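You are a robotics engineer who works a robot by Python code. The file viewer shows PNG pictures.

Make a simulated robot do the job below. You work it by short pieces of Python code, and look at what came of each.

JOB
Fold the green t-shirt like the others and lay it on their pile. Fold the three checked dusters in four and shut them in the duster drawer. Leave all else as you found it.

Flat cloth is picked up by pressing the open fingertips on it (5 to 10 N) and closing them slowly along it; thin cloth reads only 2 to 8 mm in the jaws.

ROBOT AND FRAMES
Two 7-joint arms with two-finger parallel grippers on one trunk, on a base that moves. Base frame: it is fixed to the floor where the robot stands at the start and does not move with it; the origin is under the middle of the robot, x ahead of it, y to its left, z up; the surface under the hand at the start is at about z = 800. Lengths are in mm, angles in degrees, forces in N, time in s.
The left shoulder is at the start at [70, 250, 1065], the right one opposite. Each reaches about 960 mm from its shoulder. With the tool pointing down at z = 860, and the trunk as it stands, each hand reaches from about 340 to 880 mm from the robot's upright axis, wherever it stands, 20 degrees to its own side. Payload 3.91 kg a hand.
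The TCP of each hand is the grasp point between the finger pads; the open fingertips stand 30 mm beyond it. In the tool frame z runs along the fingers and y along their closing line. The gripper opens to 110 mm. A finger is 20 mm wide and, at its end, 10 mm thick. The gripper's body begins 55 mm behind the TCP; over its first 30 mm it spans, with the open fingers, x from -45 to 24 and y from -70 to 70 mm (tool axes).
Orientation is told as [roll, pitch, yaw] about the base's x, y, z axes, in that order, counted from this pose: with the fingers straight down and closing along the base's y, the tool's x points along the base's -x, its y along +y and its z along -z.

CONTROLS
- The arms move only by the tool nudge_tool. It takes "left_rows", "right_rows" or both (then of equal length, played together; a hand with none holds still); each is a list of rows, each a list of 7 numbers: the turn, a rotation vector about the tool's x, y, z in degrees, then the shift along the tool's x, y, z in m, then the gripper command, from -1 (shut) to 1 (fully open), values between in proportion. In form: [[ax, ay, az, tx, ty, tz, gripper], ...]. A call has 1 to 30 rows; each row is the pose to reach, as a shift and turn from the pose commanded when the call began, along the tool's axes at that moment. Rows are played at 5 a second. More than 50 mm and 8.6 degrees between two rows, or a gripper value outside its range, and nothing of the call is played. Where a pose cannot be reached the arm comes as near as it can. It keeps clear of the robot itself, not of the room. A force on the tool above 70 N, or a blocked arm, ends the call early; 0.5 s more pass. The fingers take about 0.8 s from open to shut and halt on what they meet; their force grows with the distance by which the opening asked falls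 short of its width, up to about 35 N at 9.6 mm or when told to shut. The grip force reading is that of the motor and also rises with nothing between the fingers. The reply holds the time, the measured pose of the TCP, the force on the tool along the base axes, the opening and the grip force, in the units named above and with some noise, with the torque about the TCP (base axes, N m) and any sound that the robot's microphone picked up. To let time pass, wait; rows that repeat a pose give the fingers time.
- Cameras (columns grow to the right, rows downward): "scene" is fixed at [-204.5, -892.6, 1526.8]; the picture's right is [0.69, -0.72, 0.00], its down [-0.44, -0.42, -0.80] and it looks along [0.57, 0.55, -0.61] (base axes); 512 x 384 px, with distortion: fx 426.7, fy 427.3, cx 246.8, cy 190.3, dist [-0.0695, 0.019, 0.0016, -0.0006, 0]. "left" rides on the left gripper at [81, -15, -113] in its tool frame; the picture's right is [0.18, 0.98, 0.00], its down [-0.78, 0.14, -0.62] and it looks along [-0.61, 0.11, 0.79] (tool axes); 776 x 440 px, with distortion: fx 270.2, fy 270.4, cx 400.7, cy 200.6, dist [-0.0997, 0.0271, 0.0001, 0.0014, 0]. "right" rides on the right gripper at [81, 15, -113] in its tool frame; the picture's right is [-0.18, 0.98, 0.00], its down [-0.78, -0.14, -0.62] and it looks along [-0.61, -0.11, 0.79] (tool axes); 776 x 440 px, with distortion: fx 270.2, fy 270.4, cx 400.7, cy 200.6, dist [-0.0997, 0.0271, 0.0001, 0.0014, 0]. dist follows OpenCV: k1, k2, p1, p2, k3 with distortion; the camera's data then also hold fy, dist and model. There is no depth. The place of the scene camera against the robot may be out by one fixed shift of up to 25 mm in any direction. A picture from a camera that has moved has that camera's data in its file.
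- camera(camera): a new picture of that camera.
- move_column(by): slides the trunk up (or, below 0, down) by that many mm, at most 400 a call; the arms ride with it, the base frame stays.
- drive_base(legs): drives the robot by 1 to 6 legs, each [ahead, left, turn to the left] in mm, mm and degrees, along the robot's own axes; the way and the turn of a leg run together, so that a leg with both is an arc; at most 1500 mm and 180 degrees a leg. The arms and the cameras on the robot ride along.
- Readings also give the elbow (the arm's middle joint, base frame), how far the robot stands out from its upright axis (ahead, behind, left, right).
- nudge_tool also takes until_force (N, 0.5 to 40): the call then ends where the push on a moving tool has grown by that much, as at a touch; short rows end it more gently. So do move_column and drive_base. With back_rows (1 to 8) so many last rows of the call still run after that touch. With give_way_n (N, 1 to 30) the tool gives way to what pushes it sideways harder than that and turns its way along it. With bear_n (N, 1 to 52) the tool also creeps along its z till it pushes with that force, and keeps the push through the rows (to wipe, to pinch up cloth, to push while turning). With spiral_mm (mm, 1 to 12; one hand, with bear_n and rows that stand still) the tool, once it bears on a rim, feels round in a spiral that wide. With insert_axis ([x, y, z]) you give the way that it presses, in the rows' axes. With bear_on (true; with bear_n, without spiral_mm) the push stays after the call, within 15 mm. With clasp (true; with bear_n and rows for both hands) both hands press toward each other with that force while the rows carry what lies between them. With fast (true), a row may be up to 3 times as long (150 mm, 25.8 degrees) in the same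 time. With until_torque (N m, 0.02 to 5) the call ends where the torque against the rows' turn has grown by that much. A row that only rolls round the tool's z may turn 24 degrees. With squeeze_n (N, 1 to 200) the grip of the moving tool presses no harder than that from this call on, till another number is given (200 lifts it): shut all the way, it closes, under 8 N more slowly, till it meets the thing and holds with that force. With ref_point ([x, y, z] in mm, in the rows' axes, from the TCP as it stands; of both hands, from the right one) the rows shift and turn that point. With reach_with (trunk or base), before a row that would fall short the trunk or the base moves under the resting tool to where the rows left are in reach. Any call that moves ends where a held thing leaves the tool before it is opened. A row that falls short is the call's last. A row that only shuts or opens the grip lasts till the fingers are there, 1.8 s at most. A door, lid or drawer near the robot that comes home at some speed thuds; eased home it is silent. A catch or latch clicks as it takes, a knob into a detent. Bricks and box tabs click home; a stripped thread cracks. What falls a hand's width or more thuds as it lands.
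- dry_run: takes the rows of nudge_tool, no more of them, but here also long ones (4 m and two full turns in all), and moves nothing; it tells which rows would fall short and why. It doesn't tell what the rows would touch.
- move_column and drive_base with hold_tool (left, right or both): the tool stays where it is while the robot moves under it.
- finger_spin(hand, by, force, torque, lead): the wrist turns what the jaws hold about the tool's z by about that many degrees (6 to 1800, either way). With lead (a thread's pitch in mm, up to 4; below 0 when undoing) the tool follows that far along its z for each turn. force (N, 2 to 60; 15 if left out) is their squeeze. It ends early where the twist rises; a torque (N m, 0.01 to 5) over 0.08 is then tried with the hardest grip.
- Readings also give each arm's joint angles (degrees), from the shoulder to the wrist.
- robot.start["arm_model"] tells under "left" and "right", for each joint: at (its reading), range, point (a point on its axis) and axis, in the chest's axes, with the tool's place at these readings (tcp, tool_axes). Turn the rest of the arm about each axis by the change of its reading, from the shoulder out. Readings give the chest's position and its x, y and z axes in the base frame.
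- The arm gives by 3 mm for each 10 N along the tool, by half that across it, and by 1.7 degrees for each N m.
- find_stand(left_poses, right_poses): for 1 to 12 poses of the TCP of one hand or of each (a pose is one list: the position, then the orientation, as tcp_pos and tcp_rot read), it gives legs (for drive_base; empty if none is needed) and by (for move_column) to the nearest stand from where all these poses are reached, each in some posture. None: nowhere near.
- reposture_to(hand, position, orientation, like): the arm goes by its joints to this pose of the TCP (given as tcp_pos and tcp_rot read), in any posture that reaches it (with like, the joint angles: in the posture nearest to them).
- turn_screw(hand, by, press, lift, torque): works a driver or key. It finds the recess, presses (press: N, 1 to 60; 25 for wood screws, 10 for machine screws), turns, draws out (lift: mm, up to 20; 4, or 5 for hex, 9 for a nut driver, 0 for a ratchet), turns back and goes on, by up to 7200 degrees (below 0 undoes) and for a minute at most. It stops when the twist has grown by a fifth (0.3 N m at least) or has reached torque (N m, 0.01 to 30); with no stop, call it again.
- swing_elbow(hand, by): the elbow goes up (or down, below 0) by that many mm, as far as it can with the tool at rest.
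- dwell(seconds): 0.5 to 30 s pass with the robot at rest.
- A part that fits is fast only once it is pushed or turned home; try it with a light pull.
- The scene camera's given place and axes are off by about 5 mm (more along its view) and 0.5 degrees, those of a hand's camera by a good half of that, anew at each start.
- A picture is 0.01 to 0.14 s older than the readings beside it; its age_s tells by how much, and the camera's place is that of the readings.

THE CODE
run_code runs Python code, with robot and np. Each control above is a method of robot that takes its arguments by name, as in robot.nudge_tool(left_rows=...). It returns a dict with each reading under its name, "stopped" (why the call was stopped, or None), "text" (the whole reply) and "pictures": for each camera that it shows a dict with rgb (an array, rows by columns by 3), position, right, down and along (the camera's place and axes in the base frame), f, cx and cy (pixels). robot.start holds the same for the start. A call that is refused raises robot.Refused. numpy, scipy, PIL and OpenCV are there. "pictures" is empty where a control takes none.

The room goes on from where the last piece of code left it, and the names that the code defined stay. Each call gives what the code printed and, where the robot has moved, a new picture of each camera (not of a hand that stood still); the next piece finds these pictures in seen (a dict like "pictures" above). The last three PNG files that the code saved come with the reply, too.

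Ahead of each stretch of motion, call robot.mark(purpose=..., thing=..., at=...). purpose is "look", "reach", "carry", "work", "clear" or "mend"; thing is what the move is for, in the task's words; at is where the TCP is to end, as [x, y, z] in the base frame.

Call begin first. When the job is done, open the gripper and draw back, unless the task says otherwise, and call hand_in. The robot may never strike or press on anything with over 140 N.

Request:
begin()

```text
The code runs in /workdir/runs/start0.
t: 0.0
left_tcp_pos: [667.1, 60.7, 1023.0]
left_tcp_rot: [0.1, 0.1, 0.1]
left_ft_force: [0.5, -0.3, 0.0]
left_torque: [-0.05, 0.01, 0.02]
left_opening: 110.1
left_finger_force: 0.1
left_joint angles: [88.0, 14.4, -62.3, 74.0, 79.8, -115.4, 56.8]
left_elbow: [463.5, 330.3, 1060.7]
right_tcp_pos: [472.2, -334.6, 1002.3]
right_tcp_rot: [0.1, 0.1, 0.0]
right_ft_force: [0.4, -0.3, -0.1]
right_torque: [0.01, -0.03, 0.0]
right_opening: 110.0
right_finger_force: 0.1
right_joint angles: [77.8, 62.8, -53.2, 119.0, -82.2, 115.2, -123.9]
right_elbow: [264.7, -601.2, 1034.7]
trunk travel left (down, up): [-500.0, 440.0]
robot x, y, heading: [1.3, 1.1, 0.2]
stands out: [723.0, 290.0, 417.0, 683.0]
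chest position: [3.9, -1.8, 1065.5]
chest axes: [[1.0, 0.0, -0.0041], [0.0, 1.0, 0.0012], [0.0041, -0.0012, 1.0]]
at 0 s; pictures: scene, right, left
```

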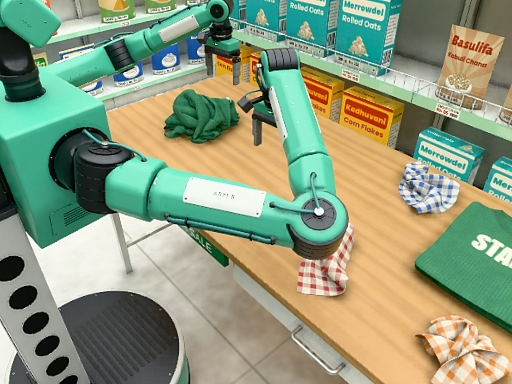

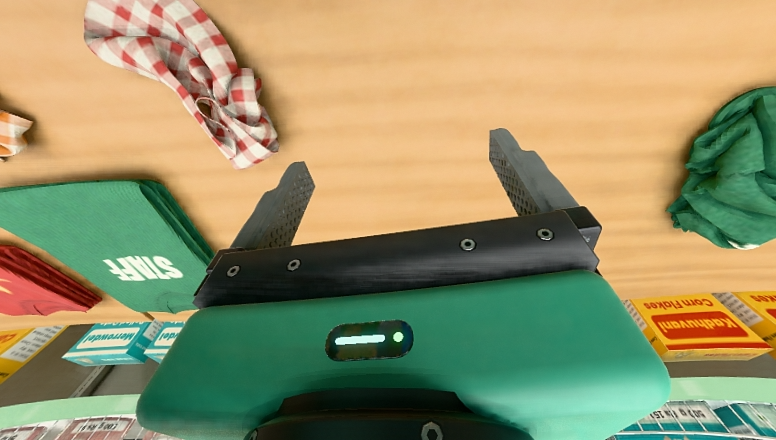

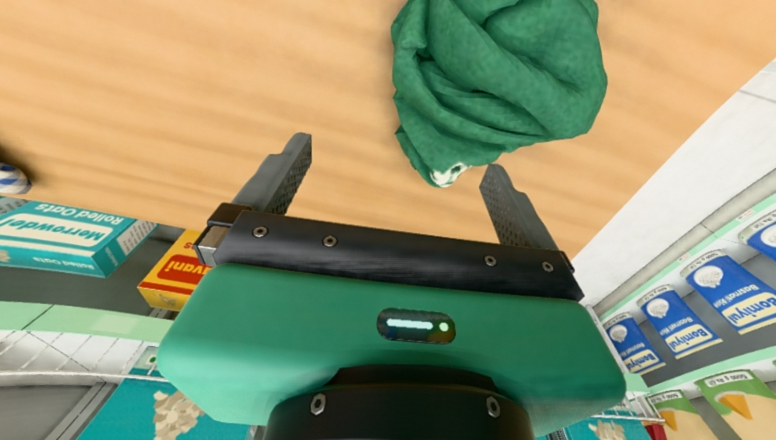

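```python
import numpy as np, cv2
from PIL import Image
s=robot.start
for k,v in s.items():
    if k not in('pictures',): print(k, str(v)[:1500])
for k,p in s['pictures'].items():
    print(k,{a:(b if a!='rgb' else b.shape) for a,b in p.items()})
Image.fromarray(s['pictures']['scene']['rgb']).resize((1536,1152),Image.LANCZOS).save('scene0.png')
Image.fromarray(s['pictures']['right']['rgb']).resize((1552,880),Image.LANCZOS).save('right0.png')
```

```text
stopped None
text t: 0.0
left_tcp_pos: [667.1, 60.7, 1023.0]
left_tcp_rot: [0.1, 0.1, 0.1]
left_ft_force: [0.5, -0.3, 0.0]
left_torque: [-0.05, 0.01, 0.02]
left_opening: 110.1
left_finger_force: 0.1
left_joint angles: [88.0, 14.4, -62.3, 74.0, 79.8, -115.4, 56.8]
left_elbow: [463.5, 330.3, 1060.7]
right_tcp_pos: [472.2, -334.6, 1002.3]
right_tcp_rot: [0.1, 0.1, 0.0]
right_ft_force: [0.4, -0.3, -0.1]
right_torque: [0.01, -0.03, 0.0]
right_opening: 110.0
right_finger_force: 0.1
right_joint angles: [77.8, 62.8, -53.2, 119.0, -82.2, 115.2, -123.9]
right_elbow: [264.7, -601.2, 1034.7]
trunk travel left (down, up): [-500.0, 440.0]
robot x, y, heading: [1.3, 1.1, 0.2]
stands out: [723.0, 290.0, 417.0, 683.0]
chest position: [3.9, -1.8, 1065.5]
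chest axes: [[1.0, 0.0, -0.0041], [0.0, 1.0, 0.0012], [0.0041, -0.0012, 1.0]]
t 0.0
left_tcp_pos [667.1, 60.7, 1023.0]
left_tcp_rot [0.1, 0.1, 0.1]
left_ft_force [0.5, -0.3, 0.0]
left_torque [-0.05, 0.01, 0.02]
left_opening 110.1
left_finger_force 0.1
left_joint angles [88.0, 14.4, -62.3, 74.0, 79.8, -115.4, 56.8]
left_elbow [463.5, 330.3, 1060.7]
right_tcp_pos [472.2, -334.6, 1002.3]
right_tcp_rot [0.1, 0.1, 0.0]
right_ft_force [0.4, -0.3, -0.1]
right_torque [0.01, -0.03, 0.0]
right_opening 110.0
right_finger_force 0.1
right_joint angles [77.8, 62.8, -53.2, 119.0, -82.2, 115.2, -123.9]
right_elbow [264.7, -601.2, 1034.7]
trunk travel left (down, up) [-500.0, 440.0]
robot x, y, heading [1.3, 1.1, 0.2]
stands out [723.0, 290.0, 417.0, 683.0]
chest position [3.9, -1.8, 1065.5]
chest axes [[1.0, 0.0, -0.0041], [0.0, 1.0, 0.0012], [0.0041, -0.0012, 1.0]]
arm_model {'left': {'at': [88.05, 14.42, -62.34, 73.99, 79.78, -115.36, 56.83], 'range': [[-66.0, 170.0], [-23.0, 147.0], [-147.0, 147.0], [2.0, 144.0], [-164.0, 164.0], [-115.0, 115.0], [-172.0, 172.0]], 'point': [[65.6, 175.7, 0.4], [65.6, 251.3, 0.3], [181.8, 281.2, -3.2], [457.6, 333.7, -2.3], [533.2, 253.8, 45.9], [657.0, 63.7, 154.7], [657.4, 63.7, 99.7]], 'axis': [[0.0, -1.0, 0.0012], [0.03, 0.0012, 0.9995], [-0.9681, -0.249, 0.0293], [0.089, -0.4507, -0.8882], [-0.4922, 0.7554, -0.4326], [-0.8364, -0.5481, -0.0054], [-0.0071, 0.001, 1.0]], 'slides': [False, False, False, False, False, False, False], 'tcp': [658.3, 63.5, -35.3], 'tool_axes': [[-1.0, -0.0012, -0.0071], [-0.0012, 1.0, -0.0011], [0.0071, -0.001, -1.0]]}, 'right': {'at': [77.8, 62.8, -53.24, 118.96, -82.17, 115.18, -123.91], 'range': [[-66.0, 170.0], [-23.0, 147.0], [-147.0, 147.0], [2.0, 144.0], [-164.0, 164.0], [-115.0, 115.0], [-172.0, 172.0]], 'point':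 [[65.6, -173.1, 0.8], [65.6, -248.7, 0.9], [119.3, -355.5, -10.3], [260.9, -597.2, -27.8], [336.2, -520.2, 25.4], [462.4, -331.1, 133.1], [462.8, -331.2, 78.1]], 'axis': [[0.0, -1.0, 0.0012], [-0.2073, -0.0012, -0.9783], [0.4472, -0.8895, -0.0937], [-0.3546, -0.2725, 0.8945], [0.5019, 0.7516, 0.4279], [-0.8298, 0.558, -0.0067], [0.0071, -0.0015, -1.0]], 'slides': [False, False, False, False, False, False, False], 'tcp': [463.8, -331.4, -56.9], 'tool_axes': [[-1.0, 0.0001, -0.0071], [0.0001, 1.0, -0.0015], [0.0071, -0.0015, -1.0]]}}
scene {'position': array([-204.5, -892.6, 1526.8]), 'right': array([ 0.6948, -0.7192,  0.    ]), 'down': array([-0.4359, -0.4211, -0.7954]), 'along': array([ 0.572 ,  0.5526, -0.6061]), 'f': 426.7, 'cx': 246.8, 'cy': 190.3, 'fy': 427.3, 'dist': array([-0.0695,  0.019 ,  0.0016, -0.0006,  0.    ]), 'model': 'radial', 'age_s': 0.088, 'rgb': (384, 512, 3)}
right {'position': array([ 390.7, -319.4, 1115.4]), 'right': array([1.783e-01, 9.840e-01, 1.000e-04]), 'down': array([ 0.7764, -0.1407,  0.6143]), 'along': array([ 0.6045, -0.1095, -0.7891]), 'f': 270.2, 'cx': 400.7, 'cy': 200.6, 'fy': 270.4, 'dist': array([-0.0997,  0.0271,  0.0001,  0.0014,  0.    ]), 'model': 'radial', 'age_s': 0.065, 'rgb': (440, 776, 3)}
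left {'position': array([ 584.8,   45.4, 1136.3]), 'right': array([-1.802e-01,  9.836e-01, -1.000e-04]), 'down': array([0.7751, 0.1421, 0.6157]), 'along': array([ 0.6056,  0.1108, -0.788 ]), 'f': 270.2, 'cx': 400.7, 'cy': 200.6, 'fy': 270.4, 'dist': array([-0.0997,  0.0271,  0.0001,  0.0014,  0.    ]), 'model': 'radial', 'age_s': 0.063, 'rgb': (440, 776, 3)}
at 0 s; pictures: scene0.png, right0.png
```

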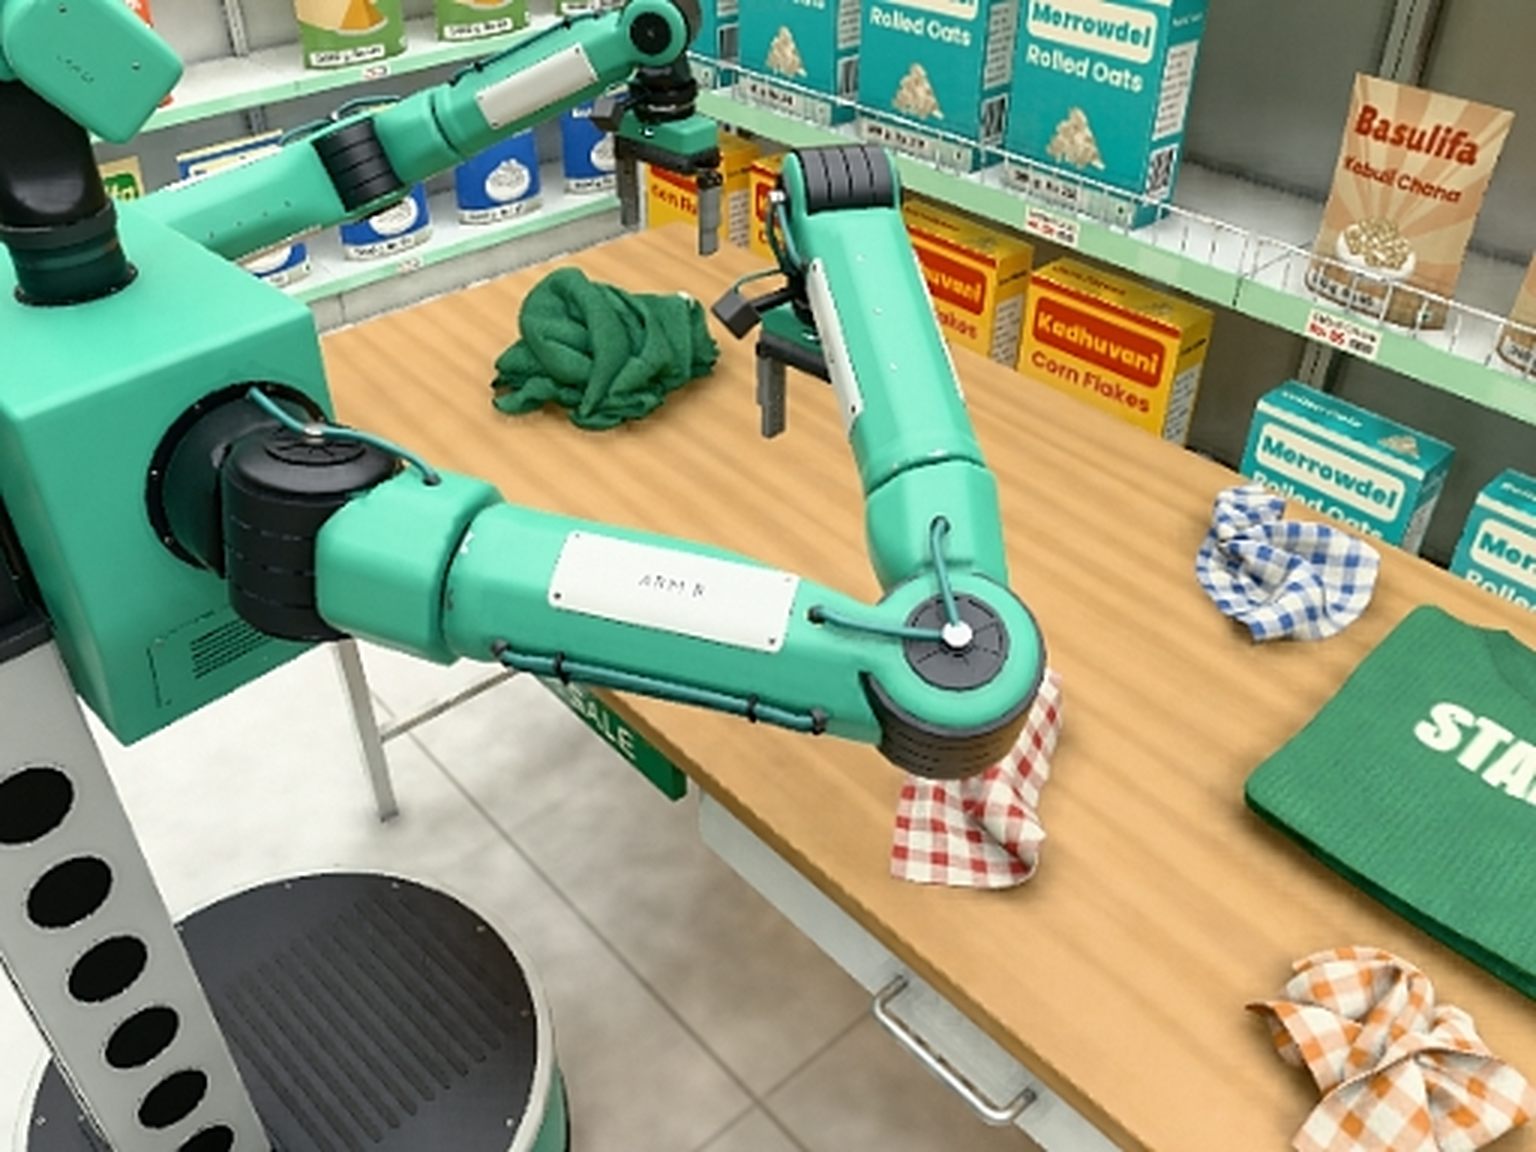

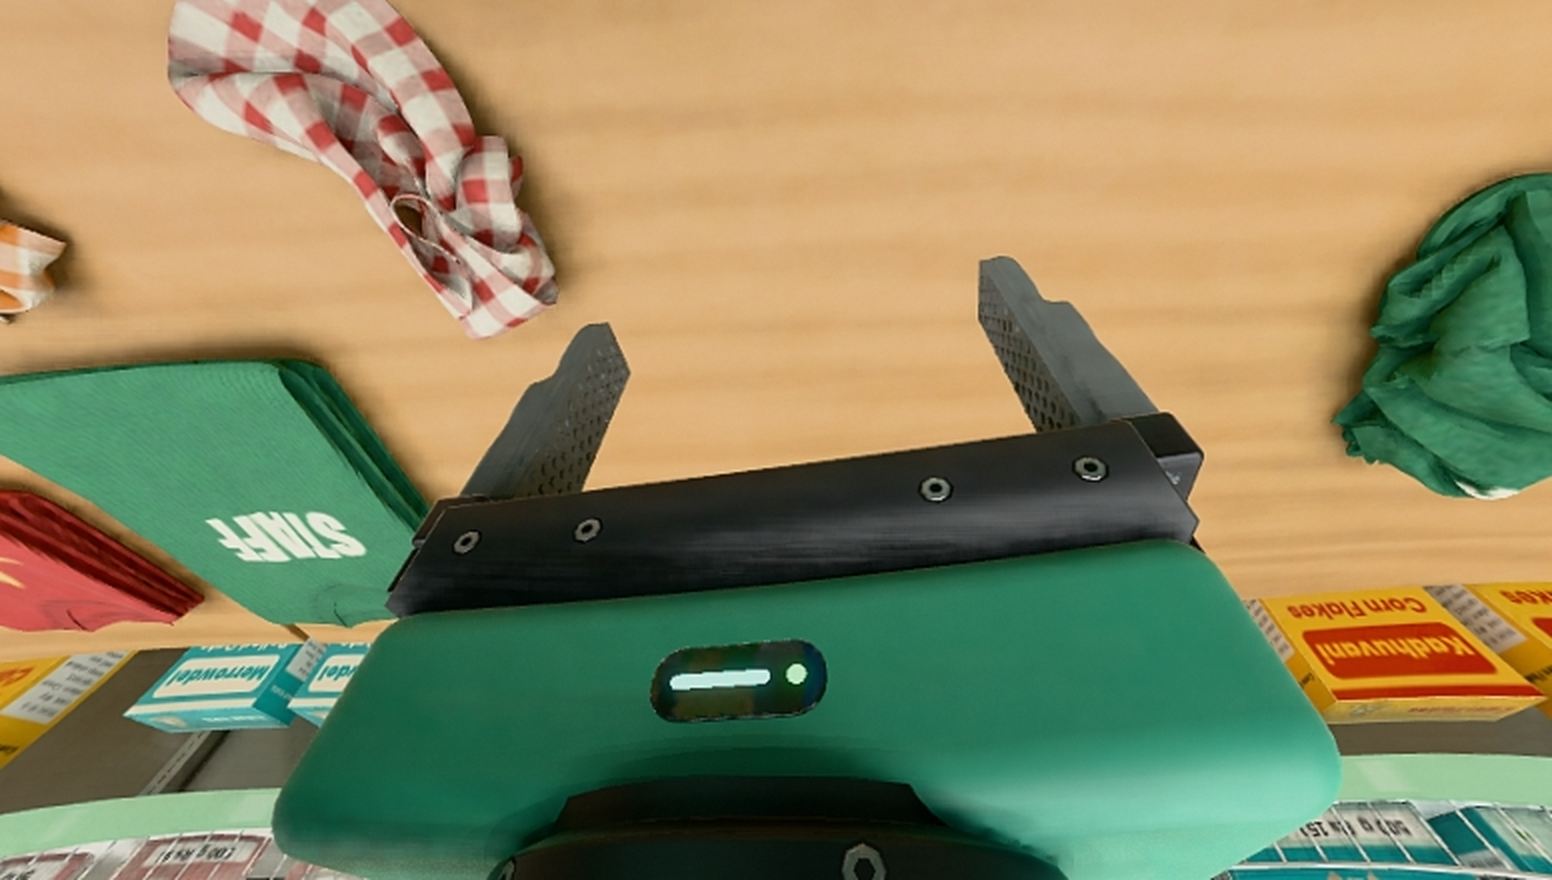

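```python
from scipy.spatial.transform import Rotation as Rot
import time, pickle
def Kof(p): return np.array([[p['f'],0,p['cx']],[0,p.get('fy',p['f']),p['cy']],[0,0,1.]])
def Rof(p): return np.array([p['right'],p['down'],p['along']],float)
def proj(p,P):
    P=np.asarray(P,float); sh=P.shape[:-1]
    Q=(P.reshape(-1,3)-p['position'])@Rof(p).T
    z=Q[:,2]; x=Q[:,0]/z; y=Q[:,1]/z
    k1,k2,p1,p2,k3=p['dist']; r2=x*x+y*y
    d=1+k1*r2+k2*r2*r2+k3*r2**3
    xd=x*d+2*p1*x*y+p2*(r2+2*x*x); yd=y*d+p1*(r2+2*y*y)+2*p2*x*y
    uv=np.stack([p['f']*xd+p['cx'],p.get('fy',p['f'])*yd+p['cy']],1)
    uv[z<=1]=-1e4
    return uv.reshape(sh+(2,))
def ray(p,u,v):
    n=cv2.undistortPointsIter(np.array([[[u,v]]],float),Kof(p),np.array(p['dist'],float),None,None,(3,50,1e-9))[0,0]
    d=Rof(p).T@np.array([n[0],n[1],1.]); return d/np.linalg.norm(d)
def bp(p,u,v,z=800):
    d=ray(p,u,v); t=(z-p['position'][2])/d[2]; return p['position']+t*d
def tri(obs):
    A=np.zeros((3,3));b=np.zeros(3)
    for p,u,v in obs:
        d=ray(p,u,v);M=np.eye(3)-np.outer(d,d);A+=M;b+=M@p['position']
    X=np.linalg.solve(A,b)
    return X,[round(float(np.linalg.norm(np.cross(X-p['position'],ray(p,u,v)))),1) for p,u,v in obs]
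def top(p,x0,x1,y0,y1,z=800,s=1.0,grid=100,name=None):
    # picture: up=+x, left=+y
    xs=np.arange(x1,x0,-1/s); ys=np.arange(y1,y0,-1/s)
    X,Y=np.meshgrid(xs,ys,indexing='ij')
    uv=proj(p,np.stack([X,Y,np.full_like(X,z)],-1)).astype(np.float32)
    im=cv2.remap(p['rgb'],uv[...,0],uv[...,1],cv2.INTER_CUBIC)
    if grid:
        ov=im.copy()
        for x in np.arange(np.ceil(x0/grid)*grid,x1,grid):
            r=int((x1-x)*s); cv2.line(ov,(0,r),(im.shape[1],r),(255,255,255),1)
        for y in np.arange(np.ceil(y0/grid)*grid,y1,grid):
            c=int((y1-y)*s); cv2.line(ov,(c,0),(c,im.shape[0]),(255,255,255),1)
        im=cv2.addWeighted(ov,0.35,im,0.65,0)
        for x in np.arange(np.ceil(x0/grid)*grid,x1,grid):
            r=int((x1-x)*s); cv2.putText(im,str(int(x)),(2,r-2),0,0.45,(0,0,255),1,cv2.LINE_AA)
        for y in np.arange(np.ceil(y0/grid)*grid,y1,grid):
            c=int((y1-y)*s); cv2.putText(im,str(int(y)),(c+2,12),0,0.45,(0,0,255),1,cv2.LINE_AA)
    if name: Image.fromarray(im).save(name)
    return im
P0=s['pictures']
top(P0['scene'],150,1200,-1300,600,s=0.8,name='a.png')
top(P0['right'],150,1200,-1700,400,s=0.75,name='b.png')
top(P0['left'],150,1200,-900,600,s=0.8,name='c.png');
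```

```text
at 0 s; pictures: a.png, b.png, c.png
```

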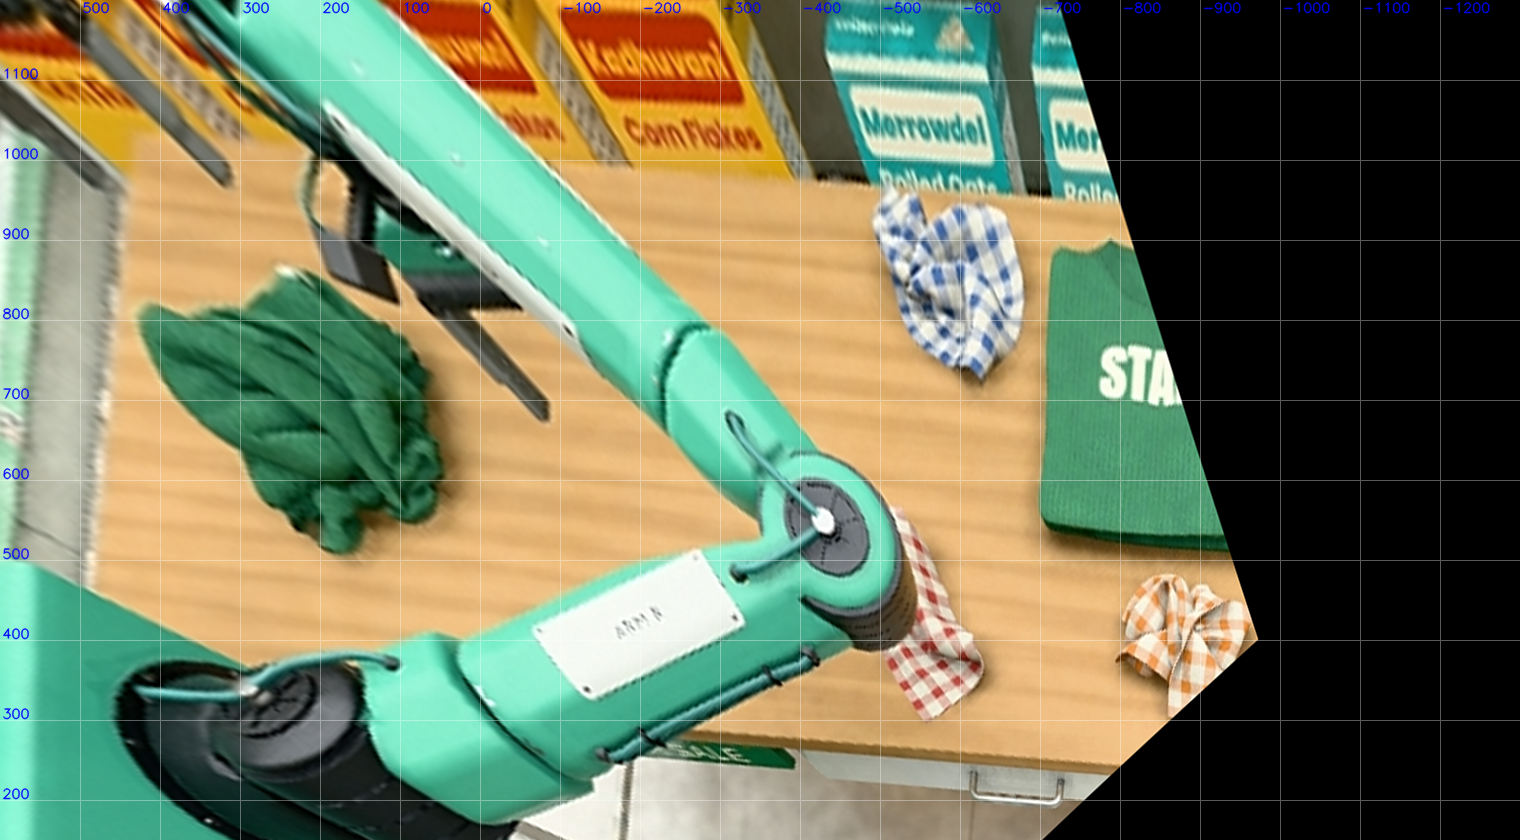

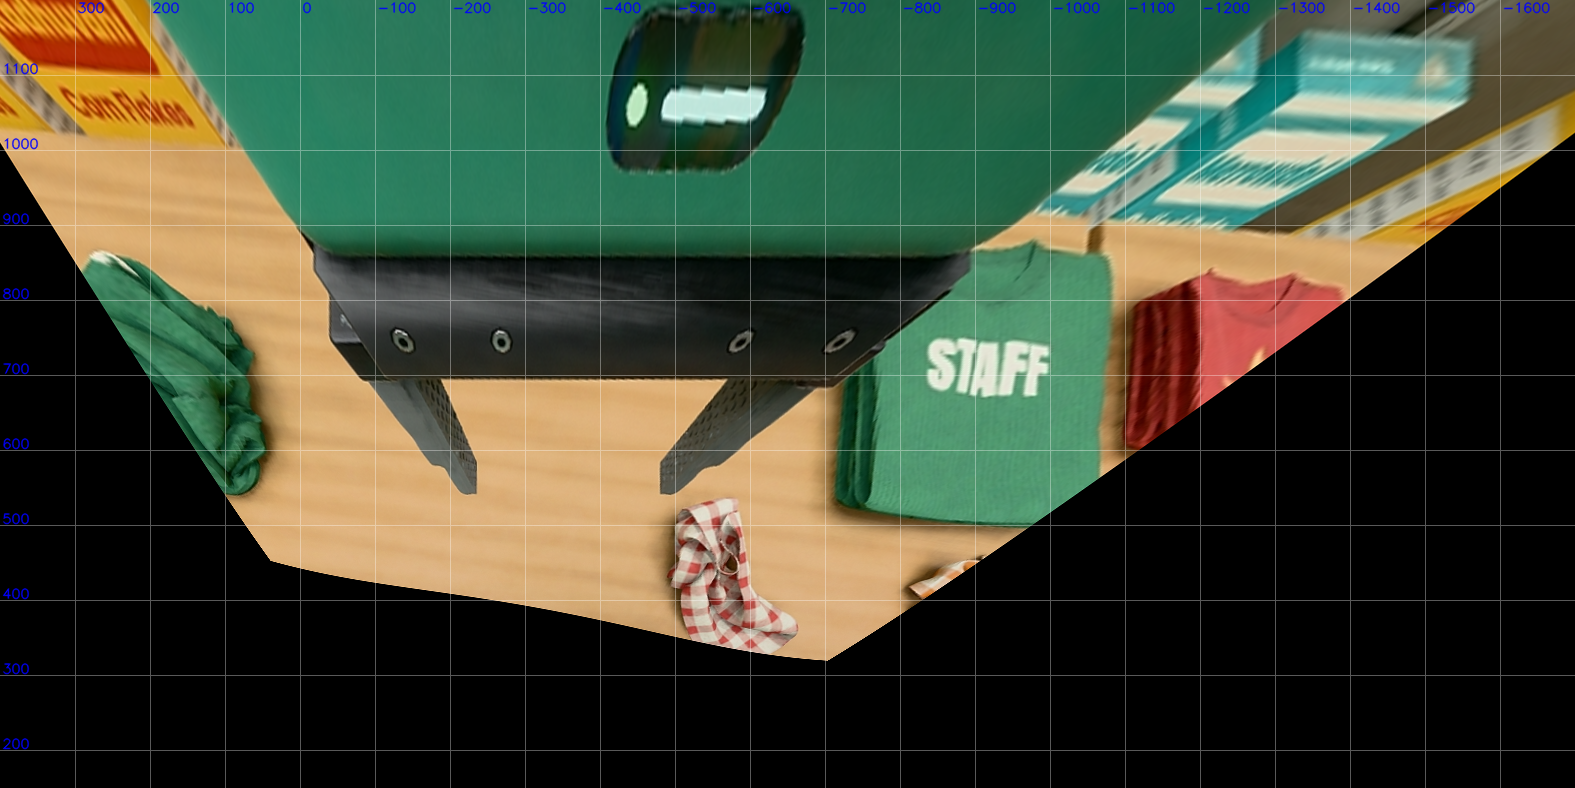

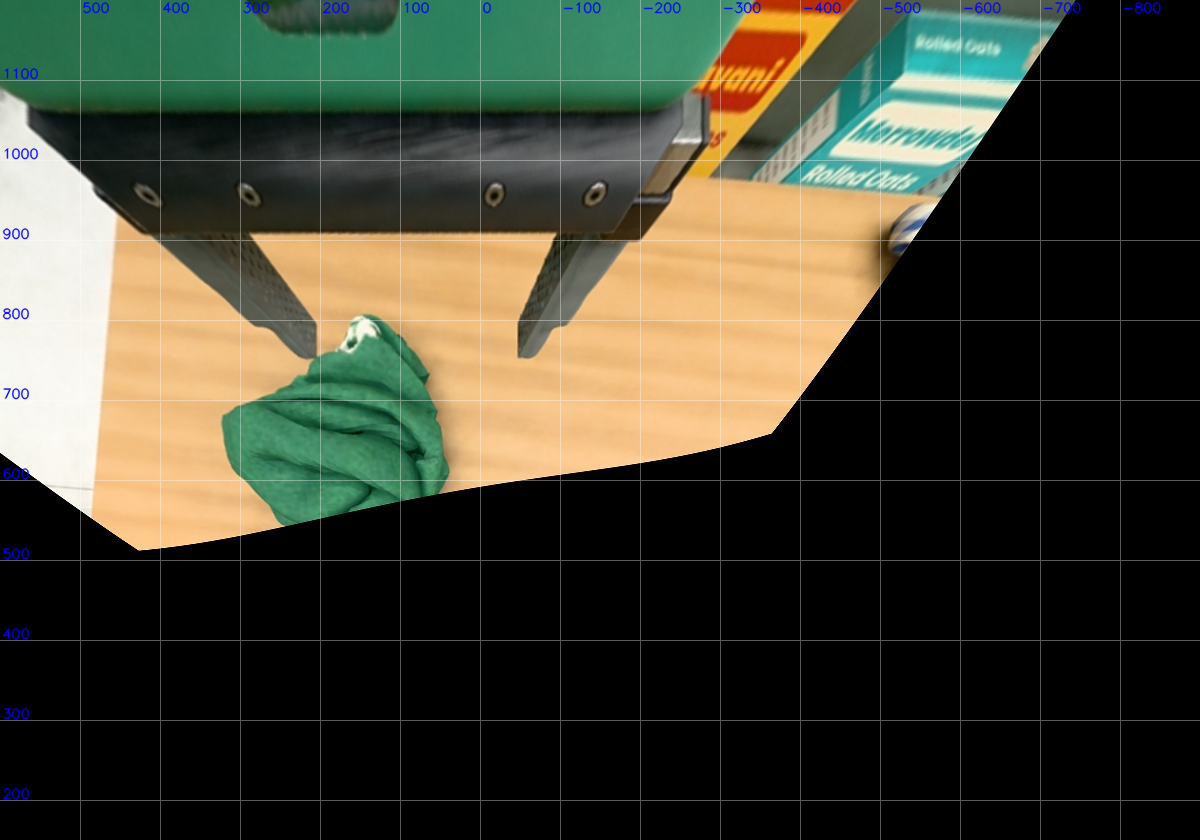

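```python
def crop(p,u0,v0,u1,v1,k=4,name='a.png',gamma=1.0,rot=False,tick=20):
    im=p['rgb'][v0:v1,u0:u1].astype(np.float32)/255
    im=(np.clip(im,0,1)**gamma*255).astype(np.uint8)
    im=cv2.resize(im,None,fx=k,fy=k,interpolation=cv2.INTER_CUBIC)
    if rot: im=np.ascontiguousarray(im[::-1,::-1])
    H,W=im.shape[:2]
    for u in range((u0//tick+1)*tick,u1,tick):
        c=int((u-u0+.5)*k); c=W-c if rot else c
        cv2.line(im,(c,0),(c,8),(255,0,0),1); cv2.putText(im,str(u),(c-12,20),0,0.4,(255,0,0),1,cv2.LINE_AA)
    for v in range((v0//tick+1)*tick,v1,tick):
        r=int((v-v0+.5)*k); r=H-r if rot else r
        cv2.line(im,(0,r),(8,r),(255,0,0),1); cv2.putText(im,str(v),(10,r+4),0,0.4,(255,0,0),1,cv2.LINE_AA)
    if name: Image.fromarray(im).save(name)
    return im
def avg(cam,n=4):
    ps=[robot.camera(camera=cam)['pictures'][cam] for i in range(n)]
    p=dict(ps[-1]); p['rgb']=np.mean([q['rgb'].astype(float) for q in ps],0).round().astype(np.uint8); return p
t0=time.time(); pl=avg('left'); print(time.time()-t0); ps=avg('scene')
crop(pl,360,0,640,200,5,'a.png',0.7)
crop(ps,150,75,255,155,10,'b.png',0.7)
crop(P0['right'],0,160,240,330,6,'c.png',0.8)
# pile height from the S of STAFF
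print(tri([(P0['scene'],1440/3-.5,726/3-.5),(P0['right'],346/2-.5,536/2-.5)]))
print(tri([(P0['scene'],1250/3-.5,785/3-.5),(P0['right'],275/2-.5,368/2-.5)]))
```

```text
4.22641921043396
(array([ 686.94943133, -793.32855292,  832.49420682]), [2.1, 2.1])
(array([ 517.15538944, -711.72576473,  834.93406962]), [4.7, 4.7])
at 0 s; pictures: a.png, b.png, c.png
```

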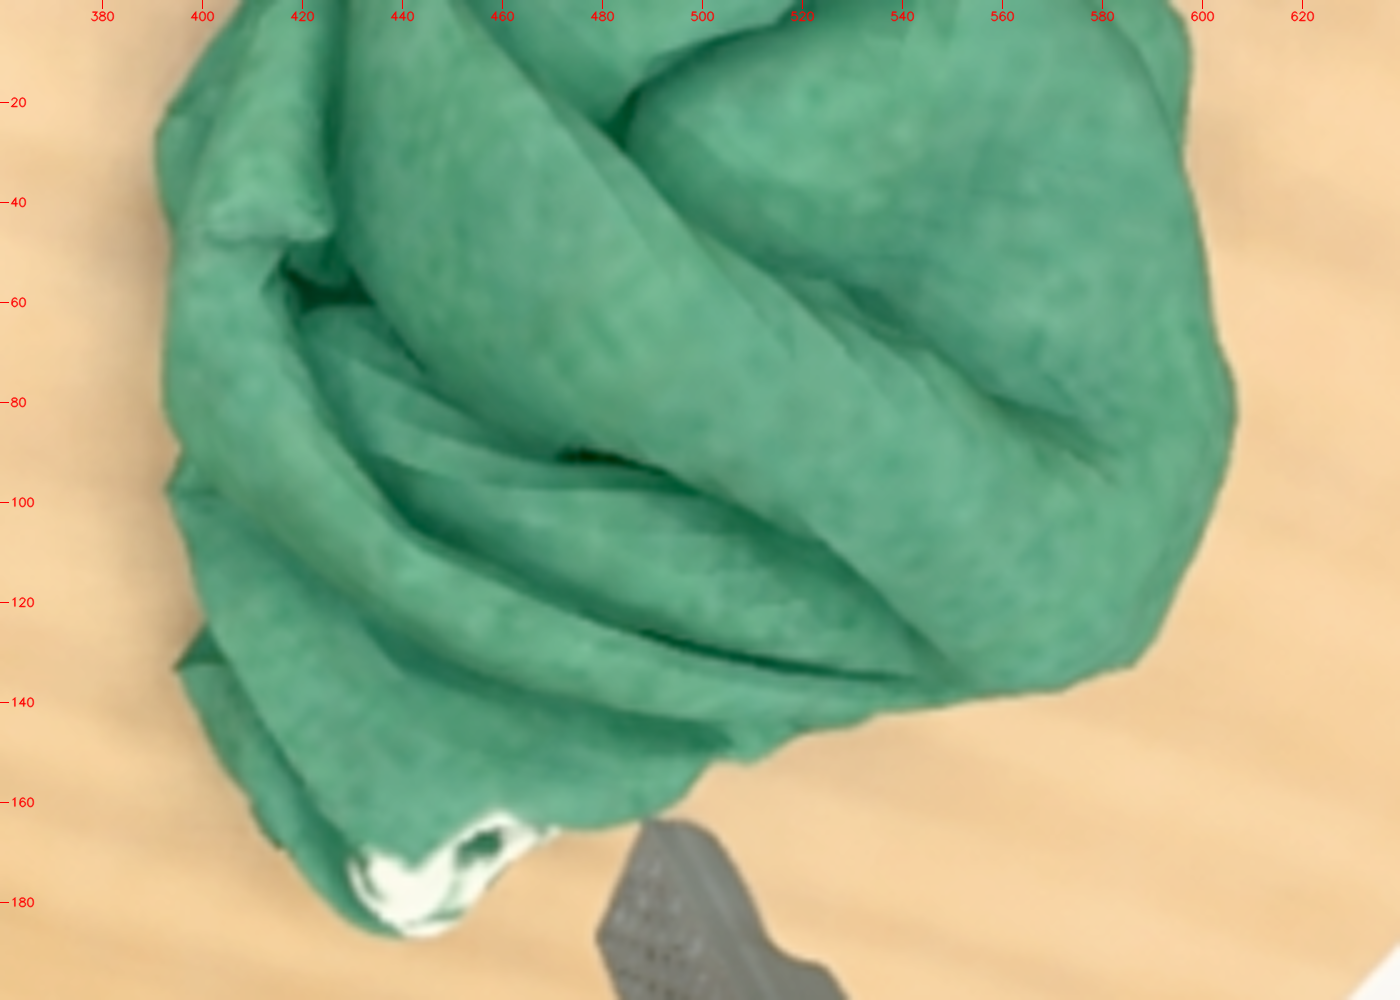

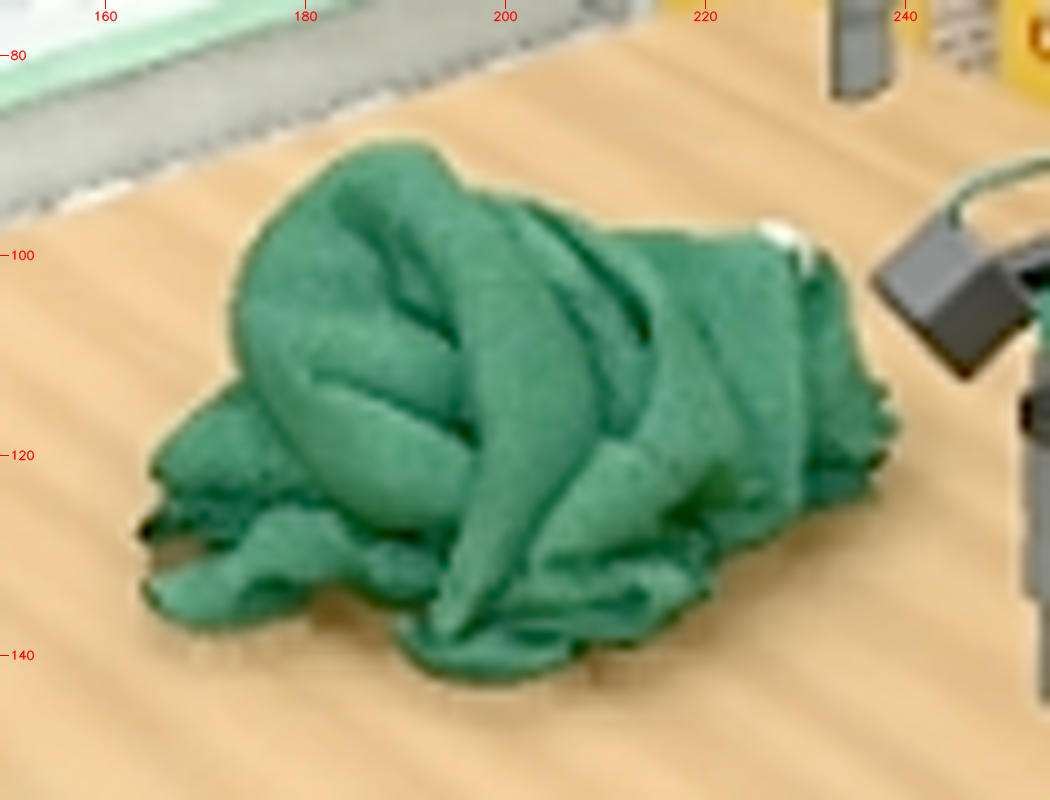

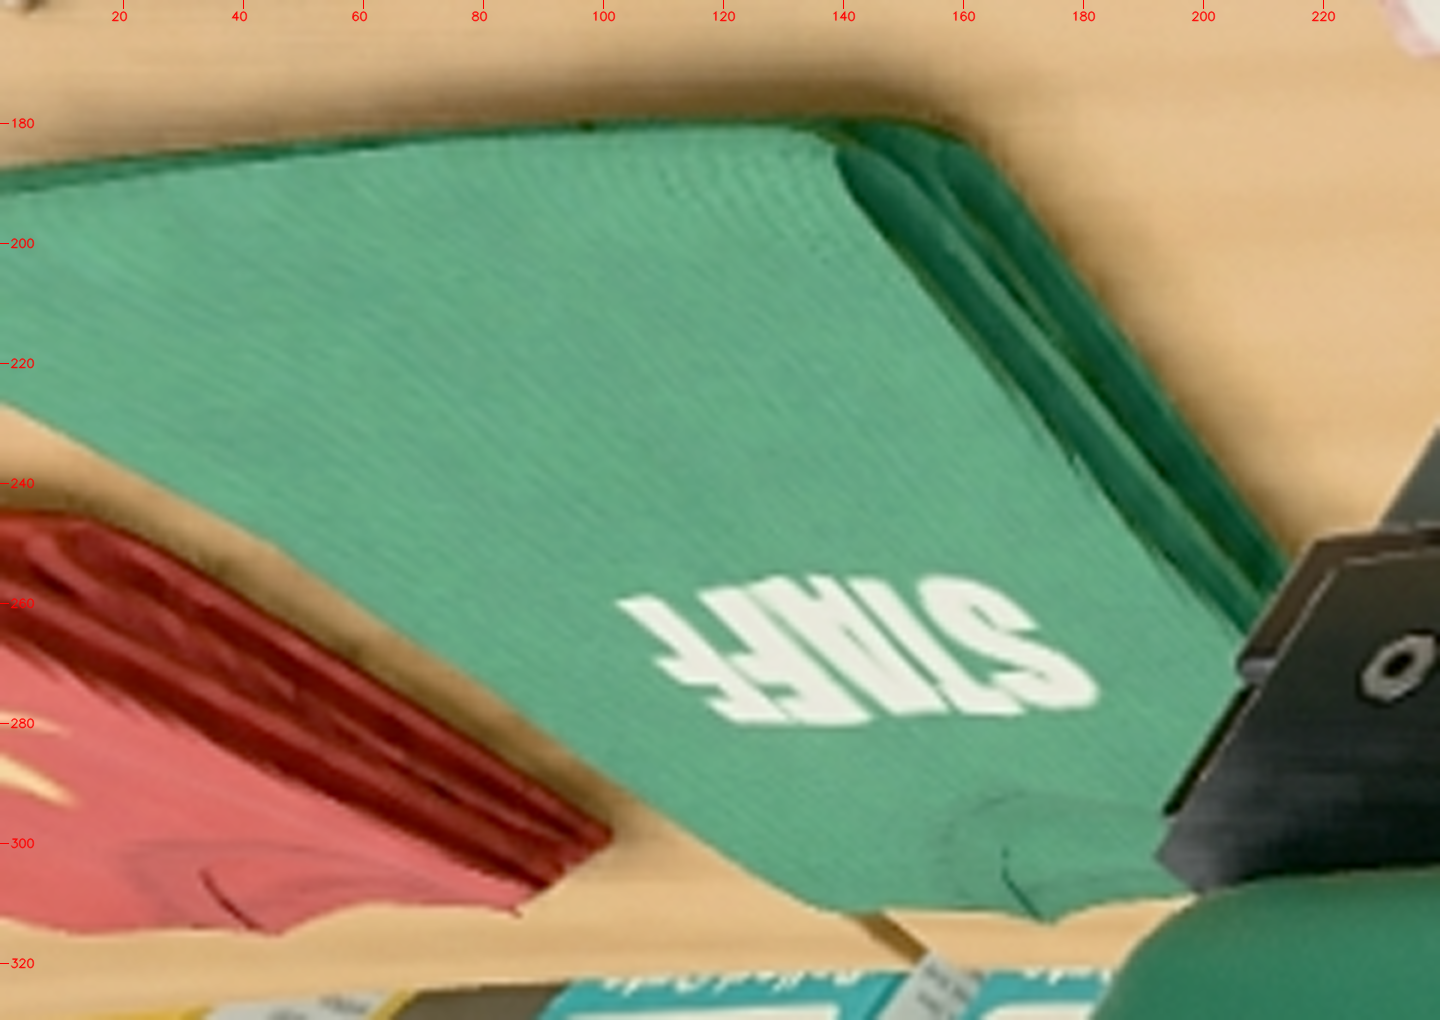

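```python
print(tri([(pl,448,176),(ps,228,98),(P0['right'],742,246)]))
print(tri([(pl,448,176),(P0['right'],742,246)]))
print(tri([(pl,395,133),(ps,239,117),(P0['right'],667,211)]))
print(tri([(pl,590,120),(ps,189,90)]))
print(tri([(pl,425,46),(ps,211,119)]))
top(P0['right'],450,950,-1100,-650,z=833,s=2,grid=50,name='a.png')
R0=np.diag([-1.,1,-1])
def RM(rpy): return Rot.from_euler('xyz',rpy,degrees=True).as_matrix()@R0
def RPY(R): return Rot.from_matrix(R@R0).as_euler('xyz',degrees=True)
S=dict(s)
G={'left':110.,'right':110.}
def upd(r):
    for k,v in r.items():
        if k not in('pictures','text'): S[k]=v
    return r
def pose(h): return np.array(S[h+'_tcp_pos'],float),RM(S[h+'_tcp_rot'])
def st(r=None):
    if r is not None and r.get('stopped'): print('STOPPED:',r['stopped'])
    for h in('left','right'):
        print(h[0].upper(),S[h+'_tcp_pos'],S[h+'_tcp_rot'],'F',S[h+'_ft_force'],'op',S[h+'_opening'],S[h+'_finger_force'],'elb',S[h+'_elbow'],'q',np.round(S[h+'_joint angles']).astype(int).tolist())
    print('t',S['t'],'base',S['robot x, y, heading'],'chest',S['chest position'])
from scipy.interpolate import PchipInterpolator, CubicSpline
from scipy.spatial.transform import Slerp
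def curve(h,wps,N=400):
    # wps: list of (pos, rpy or matrix or None, opening or None); all hands share the waypoint index as parameter
    p0,Rr=pose(h); ps_=[p0];Rs=[Rr];gs=[G[h]]
    for w in wps:
        w=list(w)+[None]*(3-len(w))
        ps_.append(ps_[-1] if w[0] is None else np.array(w[0],float))
        Rs.append(Rs[-1] if w[1] is None else (np.array(w[1]) if np.ndim(w[1])==2 else RM(w[1])))
        gs.append(gs[-1] if w[2] is None else w[2])
    return np.array(ps_),Rs,np.array(gs,float)
def plan(L=None,R=None,step=42,ang=7.5,nmin=2,ease=True):
    hs={h:curve(h,w) for h,w in(('left',L),('right',R)) if w is not None}
    n=max(len(c[0]) for c in hs.values())
    assert all(len(c[0])==n for c in hs.values())
    seg=np.zeros(n-1)+0.3
    for ps_,Rs,gs in hs.values():
        seg=np.maximum(seg,np.linalg.norm(np.diff(ps_,axis=0),axis=1)/step)
        seg=np.maximum(seg,[np.degrees(Rot.from_matrix(Rs[i].T@Rs[i+1]).magnitude())/ang for i in range(n-1)])
    kn=np.r_[0,np.cumsum(seg)]; u=np.linspace(0,kn[-1],600); cost=np.zeros(599); fs={}
    for h,(ps_,Rs,gs) in hs.items():
        fp=PchipInterpolator(kn,ps_); fr=Slerp(kn,Rot.from_matrix(np.array(Rs))); fs[h]=(fp,fr,gs)
        r=fr(u); cost=np.maximum(cost,np.maximum(np.linalg.norm(np.diff(fp(u),axis=0),axis=1)/step,np.degrees((r[:-1].inv()*r[1:]).magnitude())/ang))
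    cost=np.maximum(cost,0.2*kn[-1]/599)
    c=np.r_[0,np.cumsum(cost)]; T=c[-1]
    m=max(nmin,int(np.ceil(T+(1 if ease and T>1.5 else 0))))
    w=np.ones(m)
    if ease and m>=3: w[0]=w[-1]=0.5
    uu=np.clip(np.interp(np.cumsum(w)/w.sum()*T,c,u),0,kn[-1])
    return {h:[(fp(x),fr(x).as_matrix(),float(np.interp(x,kn,gs))) for x in uu] for h,(fp,fr,gs) in fs.items()}
def torows(seq,p0,Rr):
    return [list(map(float,np.r_[Rot.from_matrix(Rr.T@R).as_rotvec(degrees=True),Rr.T@(p-p0)/1000,np.clip(g/55-1,-1,1)])) for p,R,g in seq]
def notes(r):
    keys=tuple(k+':' for k in r.keys())
    for l in r['text'].split('\n'):
        if not l.startswith(('t:','left_','right_','trunk travel','robot x','stands out','chest ')): print('  >',l)
def play(pl_,**kw):
    n=len(next(iter(pl_.values()))); ref={h:pose(h) for h in pl_}
    nc=int(np.ceil(n/30)); sz=int(np.ceil(n/nc))
    for i in range(0,n,sz):
        a={h+'_rows':torows(q[i:i+sz],*ref[h]) for h,q in pl_.items()}
        r=upd(robot.nudge_tool(**a,**kw)); notes(r)
        for h,q in pl_.items():
            e=q[i:i+sz][-1]; ref[h]=(e[0],e[1]); G[h]=e[2]
        if r['stopped']: print('STOPPED',r['stopped']); break
    for h in pl_:
        e=np.linalg.norm(pose(h)[0]-ref[h][0])
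        if e>4: print('  off',h,round(e,1))
    return r
def mv(L=None,R=None,step=42,ang=7.5,nmin=2,hold=0,ease=True,**kw):
    p=plan(L,R,step,ang,nmin,ease)
    for h in p: p[h]+=[p[h][-1]]*hold
    return play(p,**kw)
def dry(L=None,R=None):
    p=plan(L,R,step=80,ang=15)
    if len(next(iter(p.values())))>30: p=plan(L,R,step=160,ang=30)
    r=robot.dry_run(**{h+'_rows':torows(q,*pose(h)) for h,q in p.items()}); print(r['text'])
def mark(purpose,thing,at): robot.mark(purpose=purpose,thing=thing,at=[float(round(x)) for x in at])
def col(by,**kw):
    r=upd(robot.move_column(by=by,**kw)); notes(r); return r
def drive(legs,**kw):
    r=upd(robot.drive_base(legs=legs,**kw)); notes(r); return r
def view(p,name,k=2,gamma=0.8):
    return crop(p,0,0,p['rgb'].shape[1],p['rgb'].shape[0],k,name,gamma,rot=p['rgb'].shape[1]>600,tick=50)
dry(L=[([740,140,950],[0,0,0]),([740,140,850],)])
dry(L=[([740,140,850],[0,0,0]),([600,50,1450],[0,-60,0])])
```

```text
(array([750.34270009, 127.81775816, 870.20175651]), [7.0, 5.1, 2.8])
(array([750.06992279, 130.07025694, 866.7941252 ]), [4.6, 4.6])
(array([730.05927277,  59.41272517, 816.82539856]), [6.3, 15.1, 11.6])
(array([640.24675825, 212.19497049, 917.93710049]), [9.0, 9.0])
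(array([618.55287152,  71.5120988 , 861.09552902]), [3.2, 3.2])
every row is in reach
every row is in reach
at 0 s; pictures: scene, a.png
```

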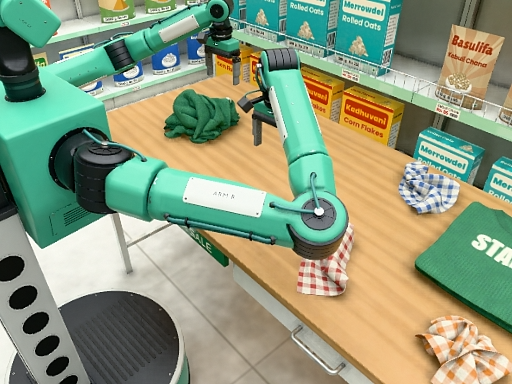

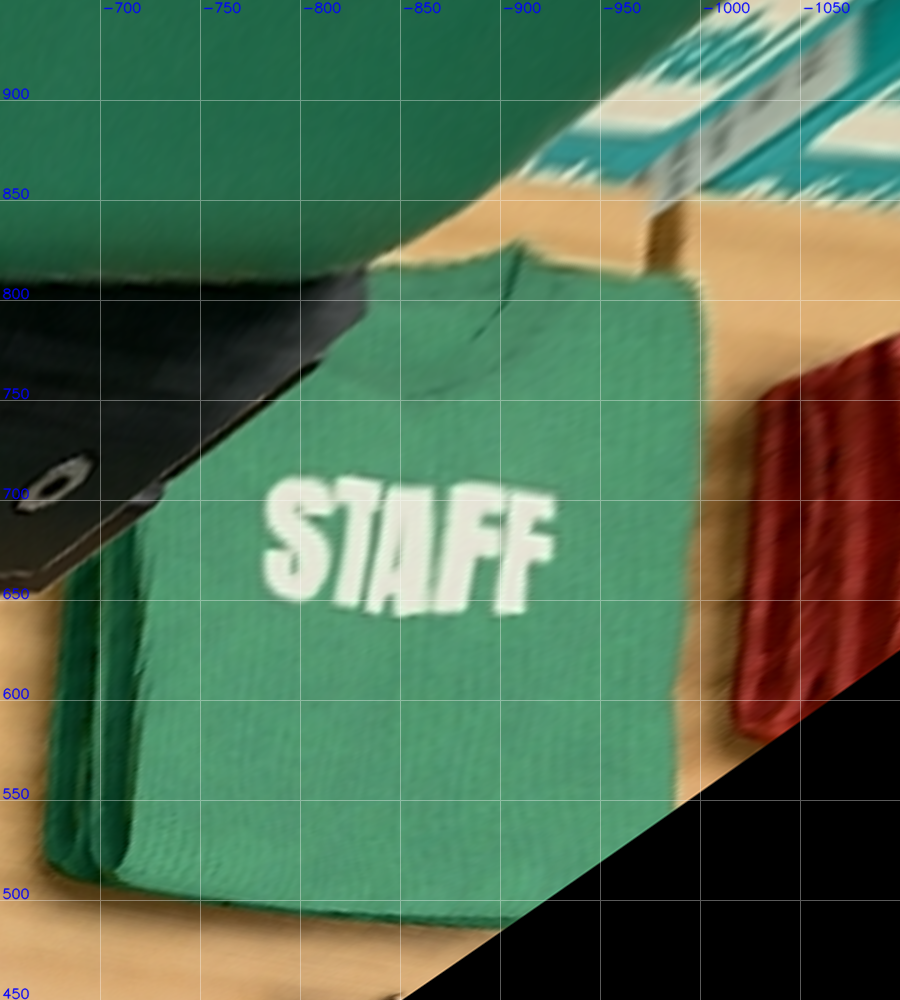

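```python
mark('reach','green t-shirt',[742,130,868])
r=mv(L=[([738,128,935],[0,0,0],75),([742,130,868],[0,0,0],75)],step=36)
r=mv(L=[(None,None,0)],nmin=3,hold=1)
st(r)
```

```text
> left joints allow a turn about the tool's z of: [210.0, -130.0]
  > left joints allow a turn about the tool's z of: [210.0, -130.0]
L [739.6, 130.5, 868.4] [-0.2, -0.1, 0.0] F [-0.2, 0.8, -0.4] op 6.5 27.5 elb [452.1, 366.0, 1033.1] q [85, 20, -80, 63, 82, -94, 43]
R [472.3, -334.6, 1002.0] [0.1, 0.1, 0.0] F [-0.4, -0.3, -0.4] op 110.0 0.0 elb [266.4, -597.3, 1032.7] q [78, 63, -53, 119, -82, 116, -124]
t 5.2 base [1.3, 1.1, 0.2] chest [4.0, 0.2, 1063.8]
at 5 s; pictures: scene, left
```

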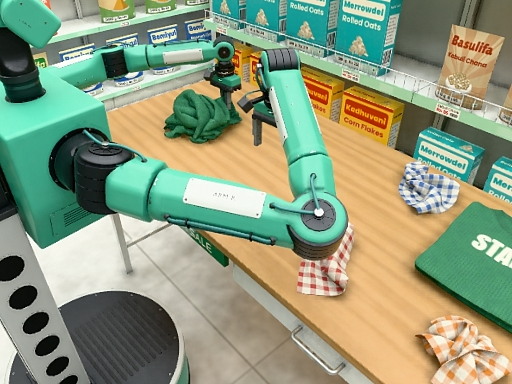

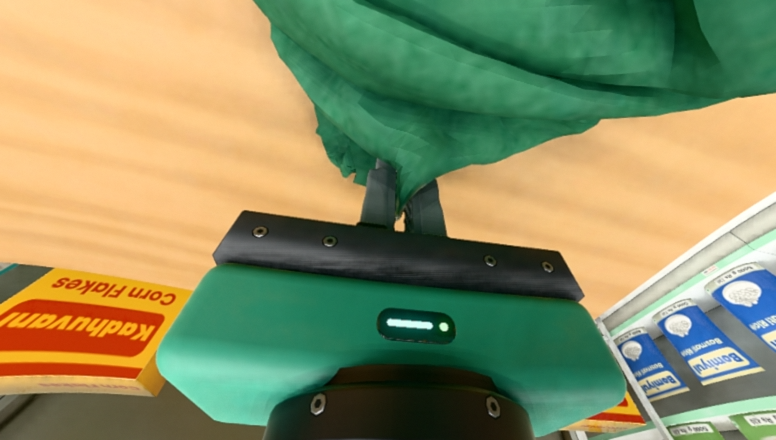

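```python
Lw=[([725,125,1000],[0,-8,0]),([660,70,1250],[0,-40,-10]),([640,40,1450],[0,-65,-20])]
Rw=[([478,-335,1030],[10,0,0]),([490,-330,1090],[45,0,0]),([500,-320,1130],[80,0,0])]
dry(Lw,Rw)
```

```text
every row is in reach
at 5 s; pictures: scene
```

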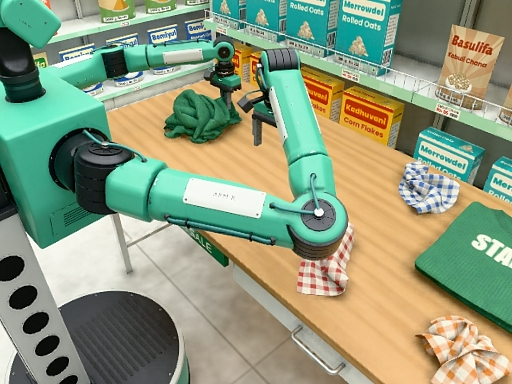

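```python
mark('work','green t-shirt: lift so it hangs open',[640,40,1450])
r=mv(Lw,Rw); st(r)
```

```text
> left joints allow a turn about the tool's z of: [210.0, -170.0]
  > right joints allow a turn about the tool's z of: [330.0, -60.0]
  off right 4.9
L [640.9, 38.7, 1450.3] [0.1, -64.6, -20.0] F [-0.4, -0.5, -1.4] op 6.3 27.4 elb [390.3, 357.9, 1281.0] q [123, 18, -62, 74, 69, -84, 38]
R [496.2, -318.6, 1132.7] [79.8, 0.1, 0.1] F [0.9, 1.5, 1.2] op 110.0 0.1 elb [186.0, -630.5, 1008.8] q [57, 73, -34, 104, -24, 72, -149]
t 9.4 base [1.3, 1.1, 0.2] chest [3.6, -1.7, 1064.7]
at 10 s; pictures: scene, right, left
```

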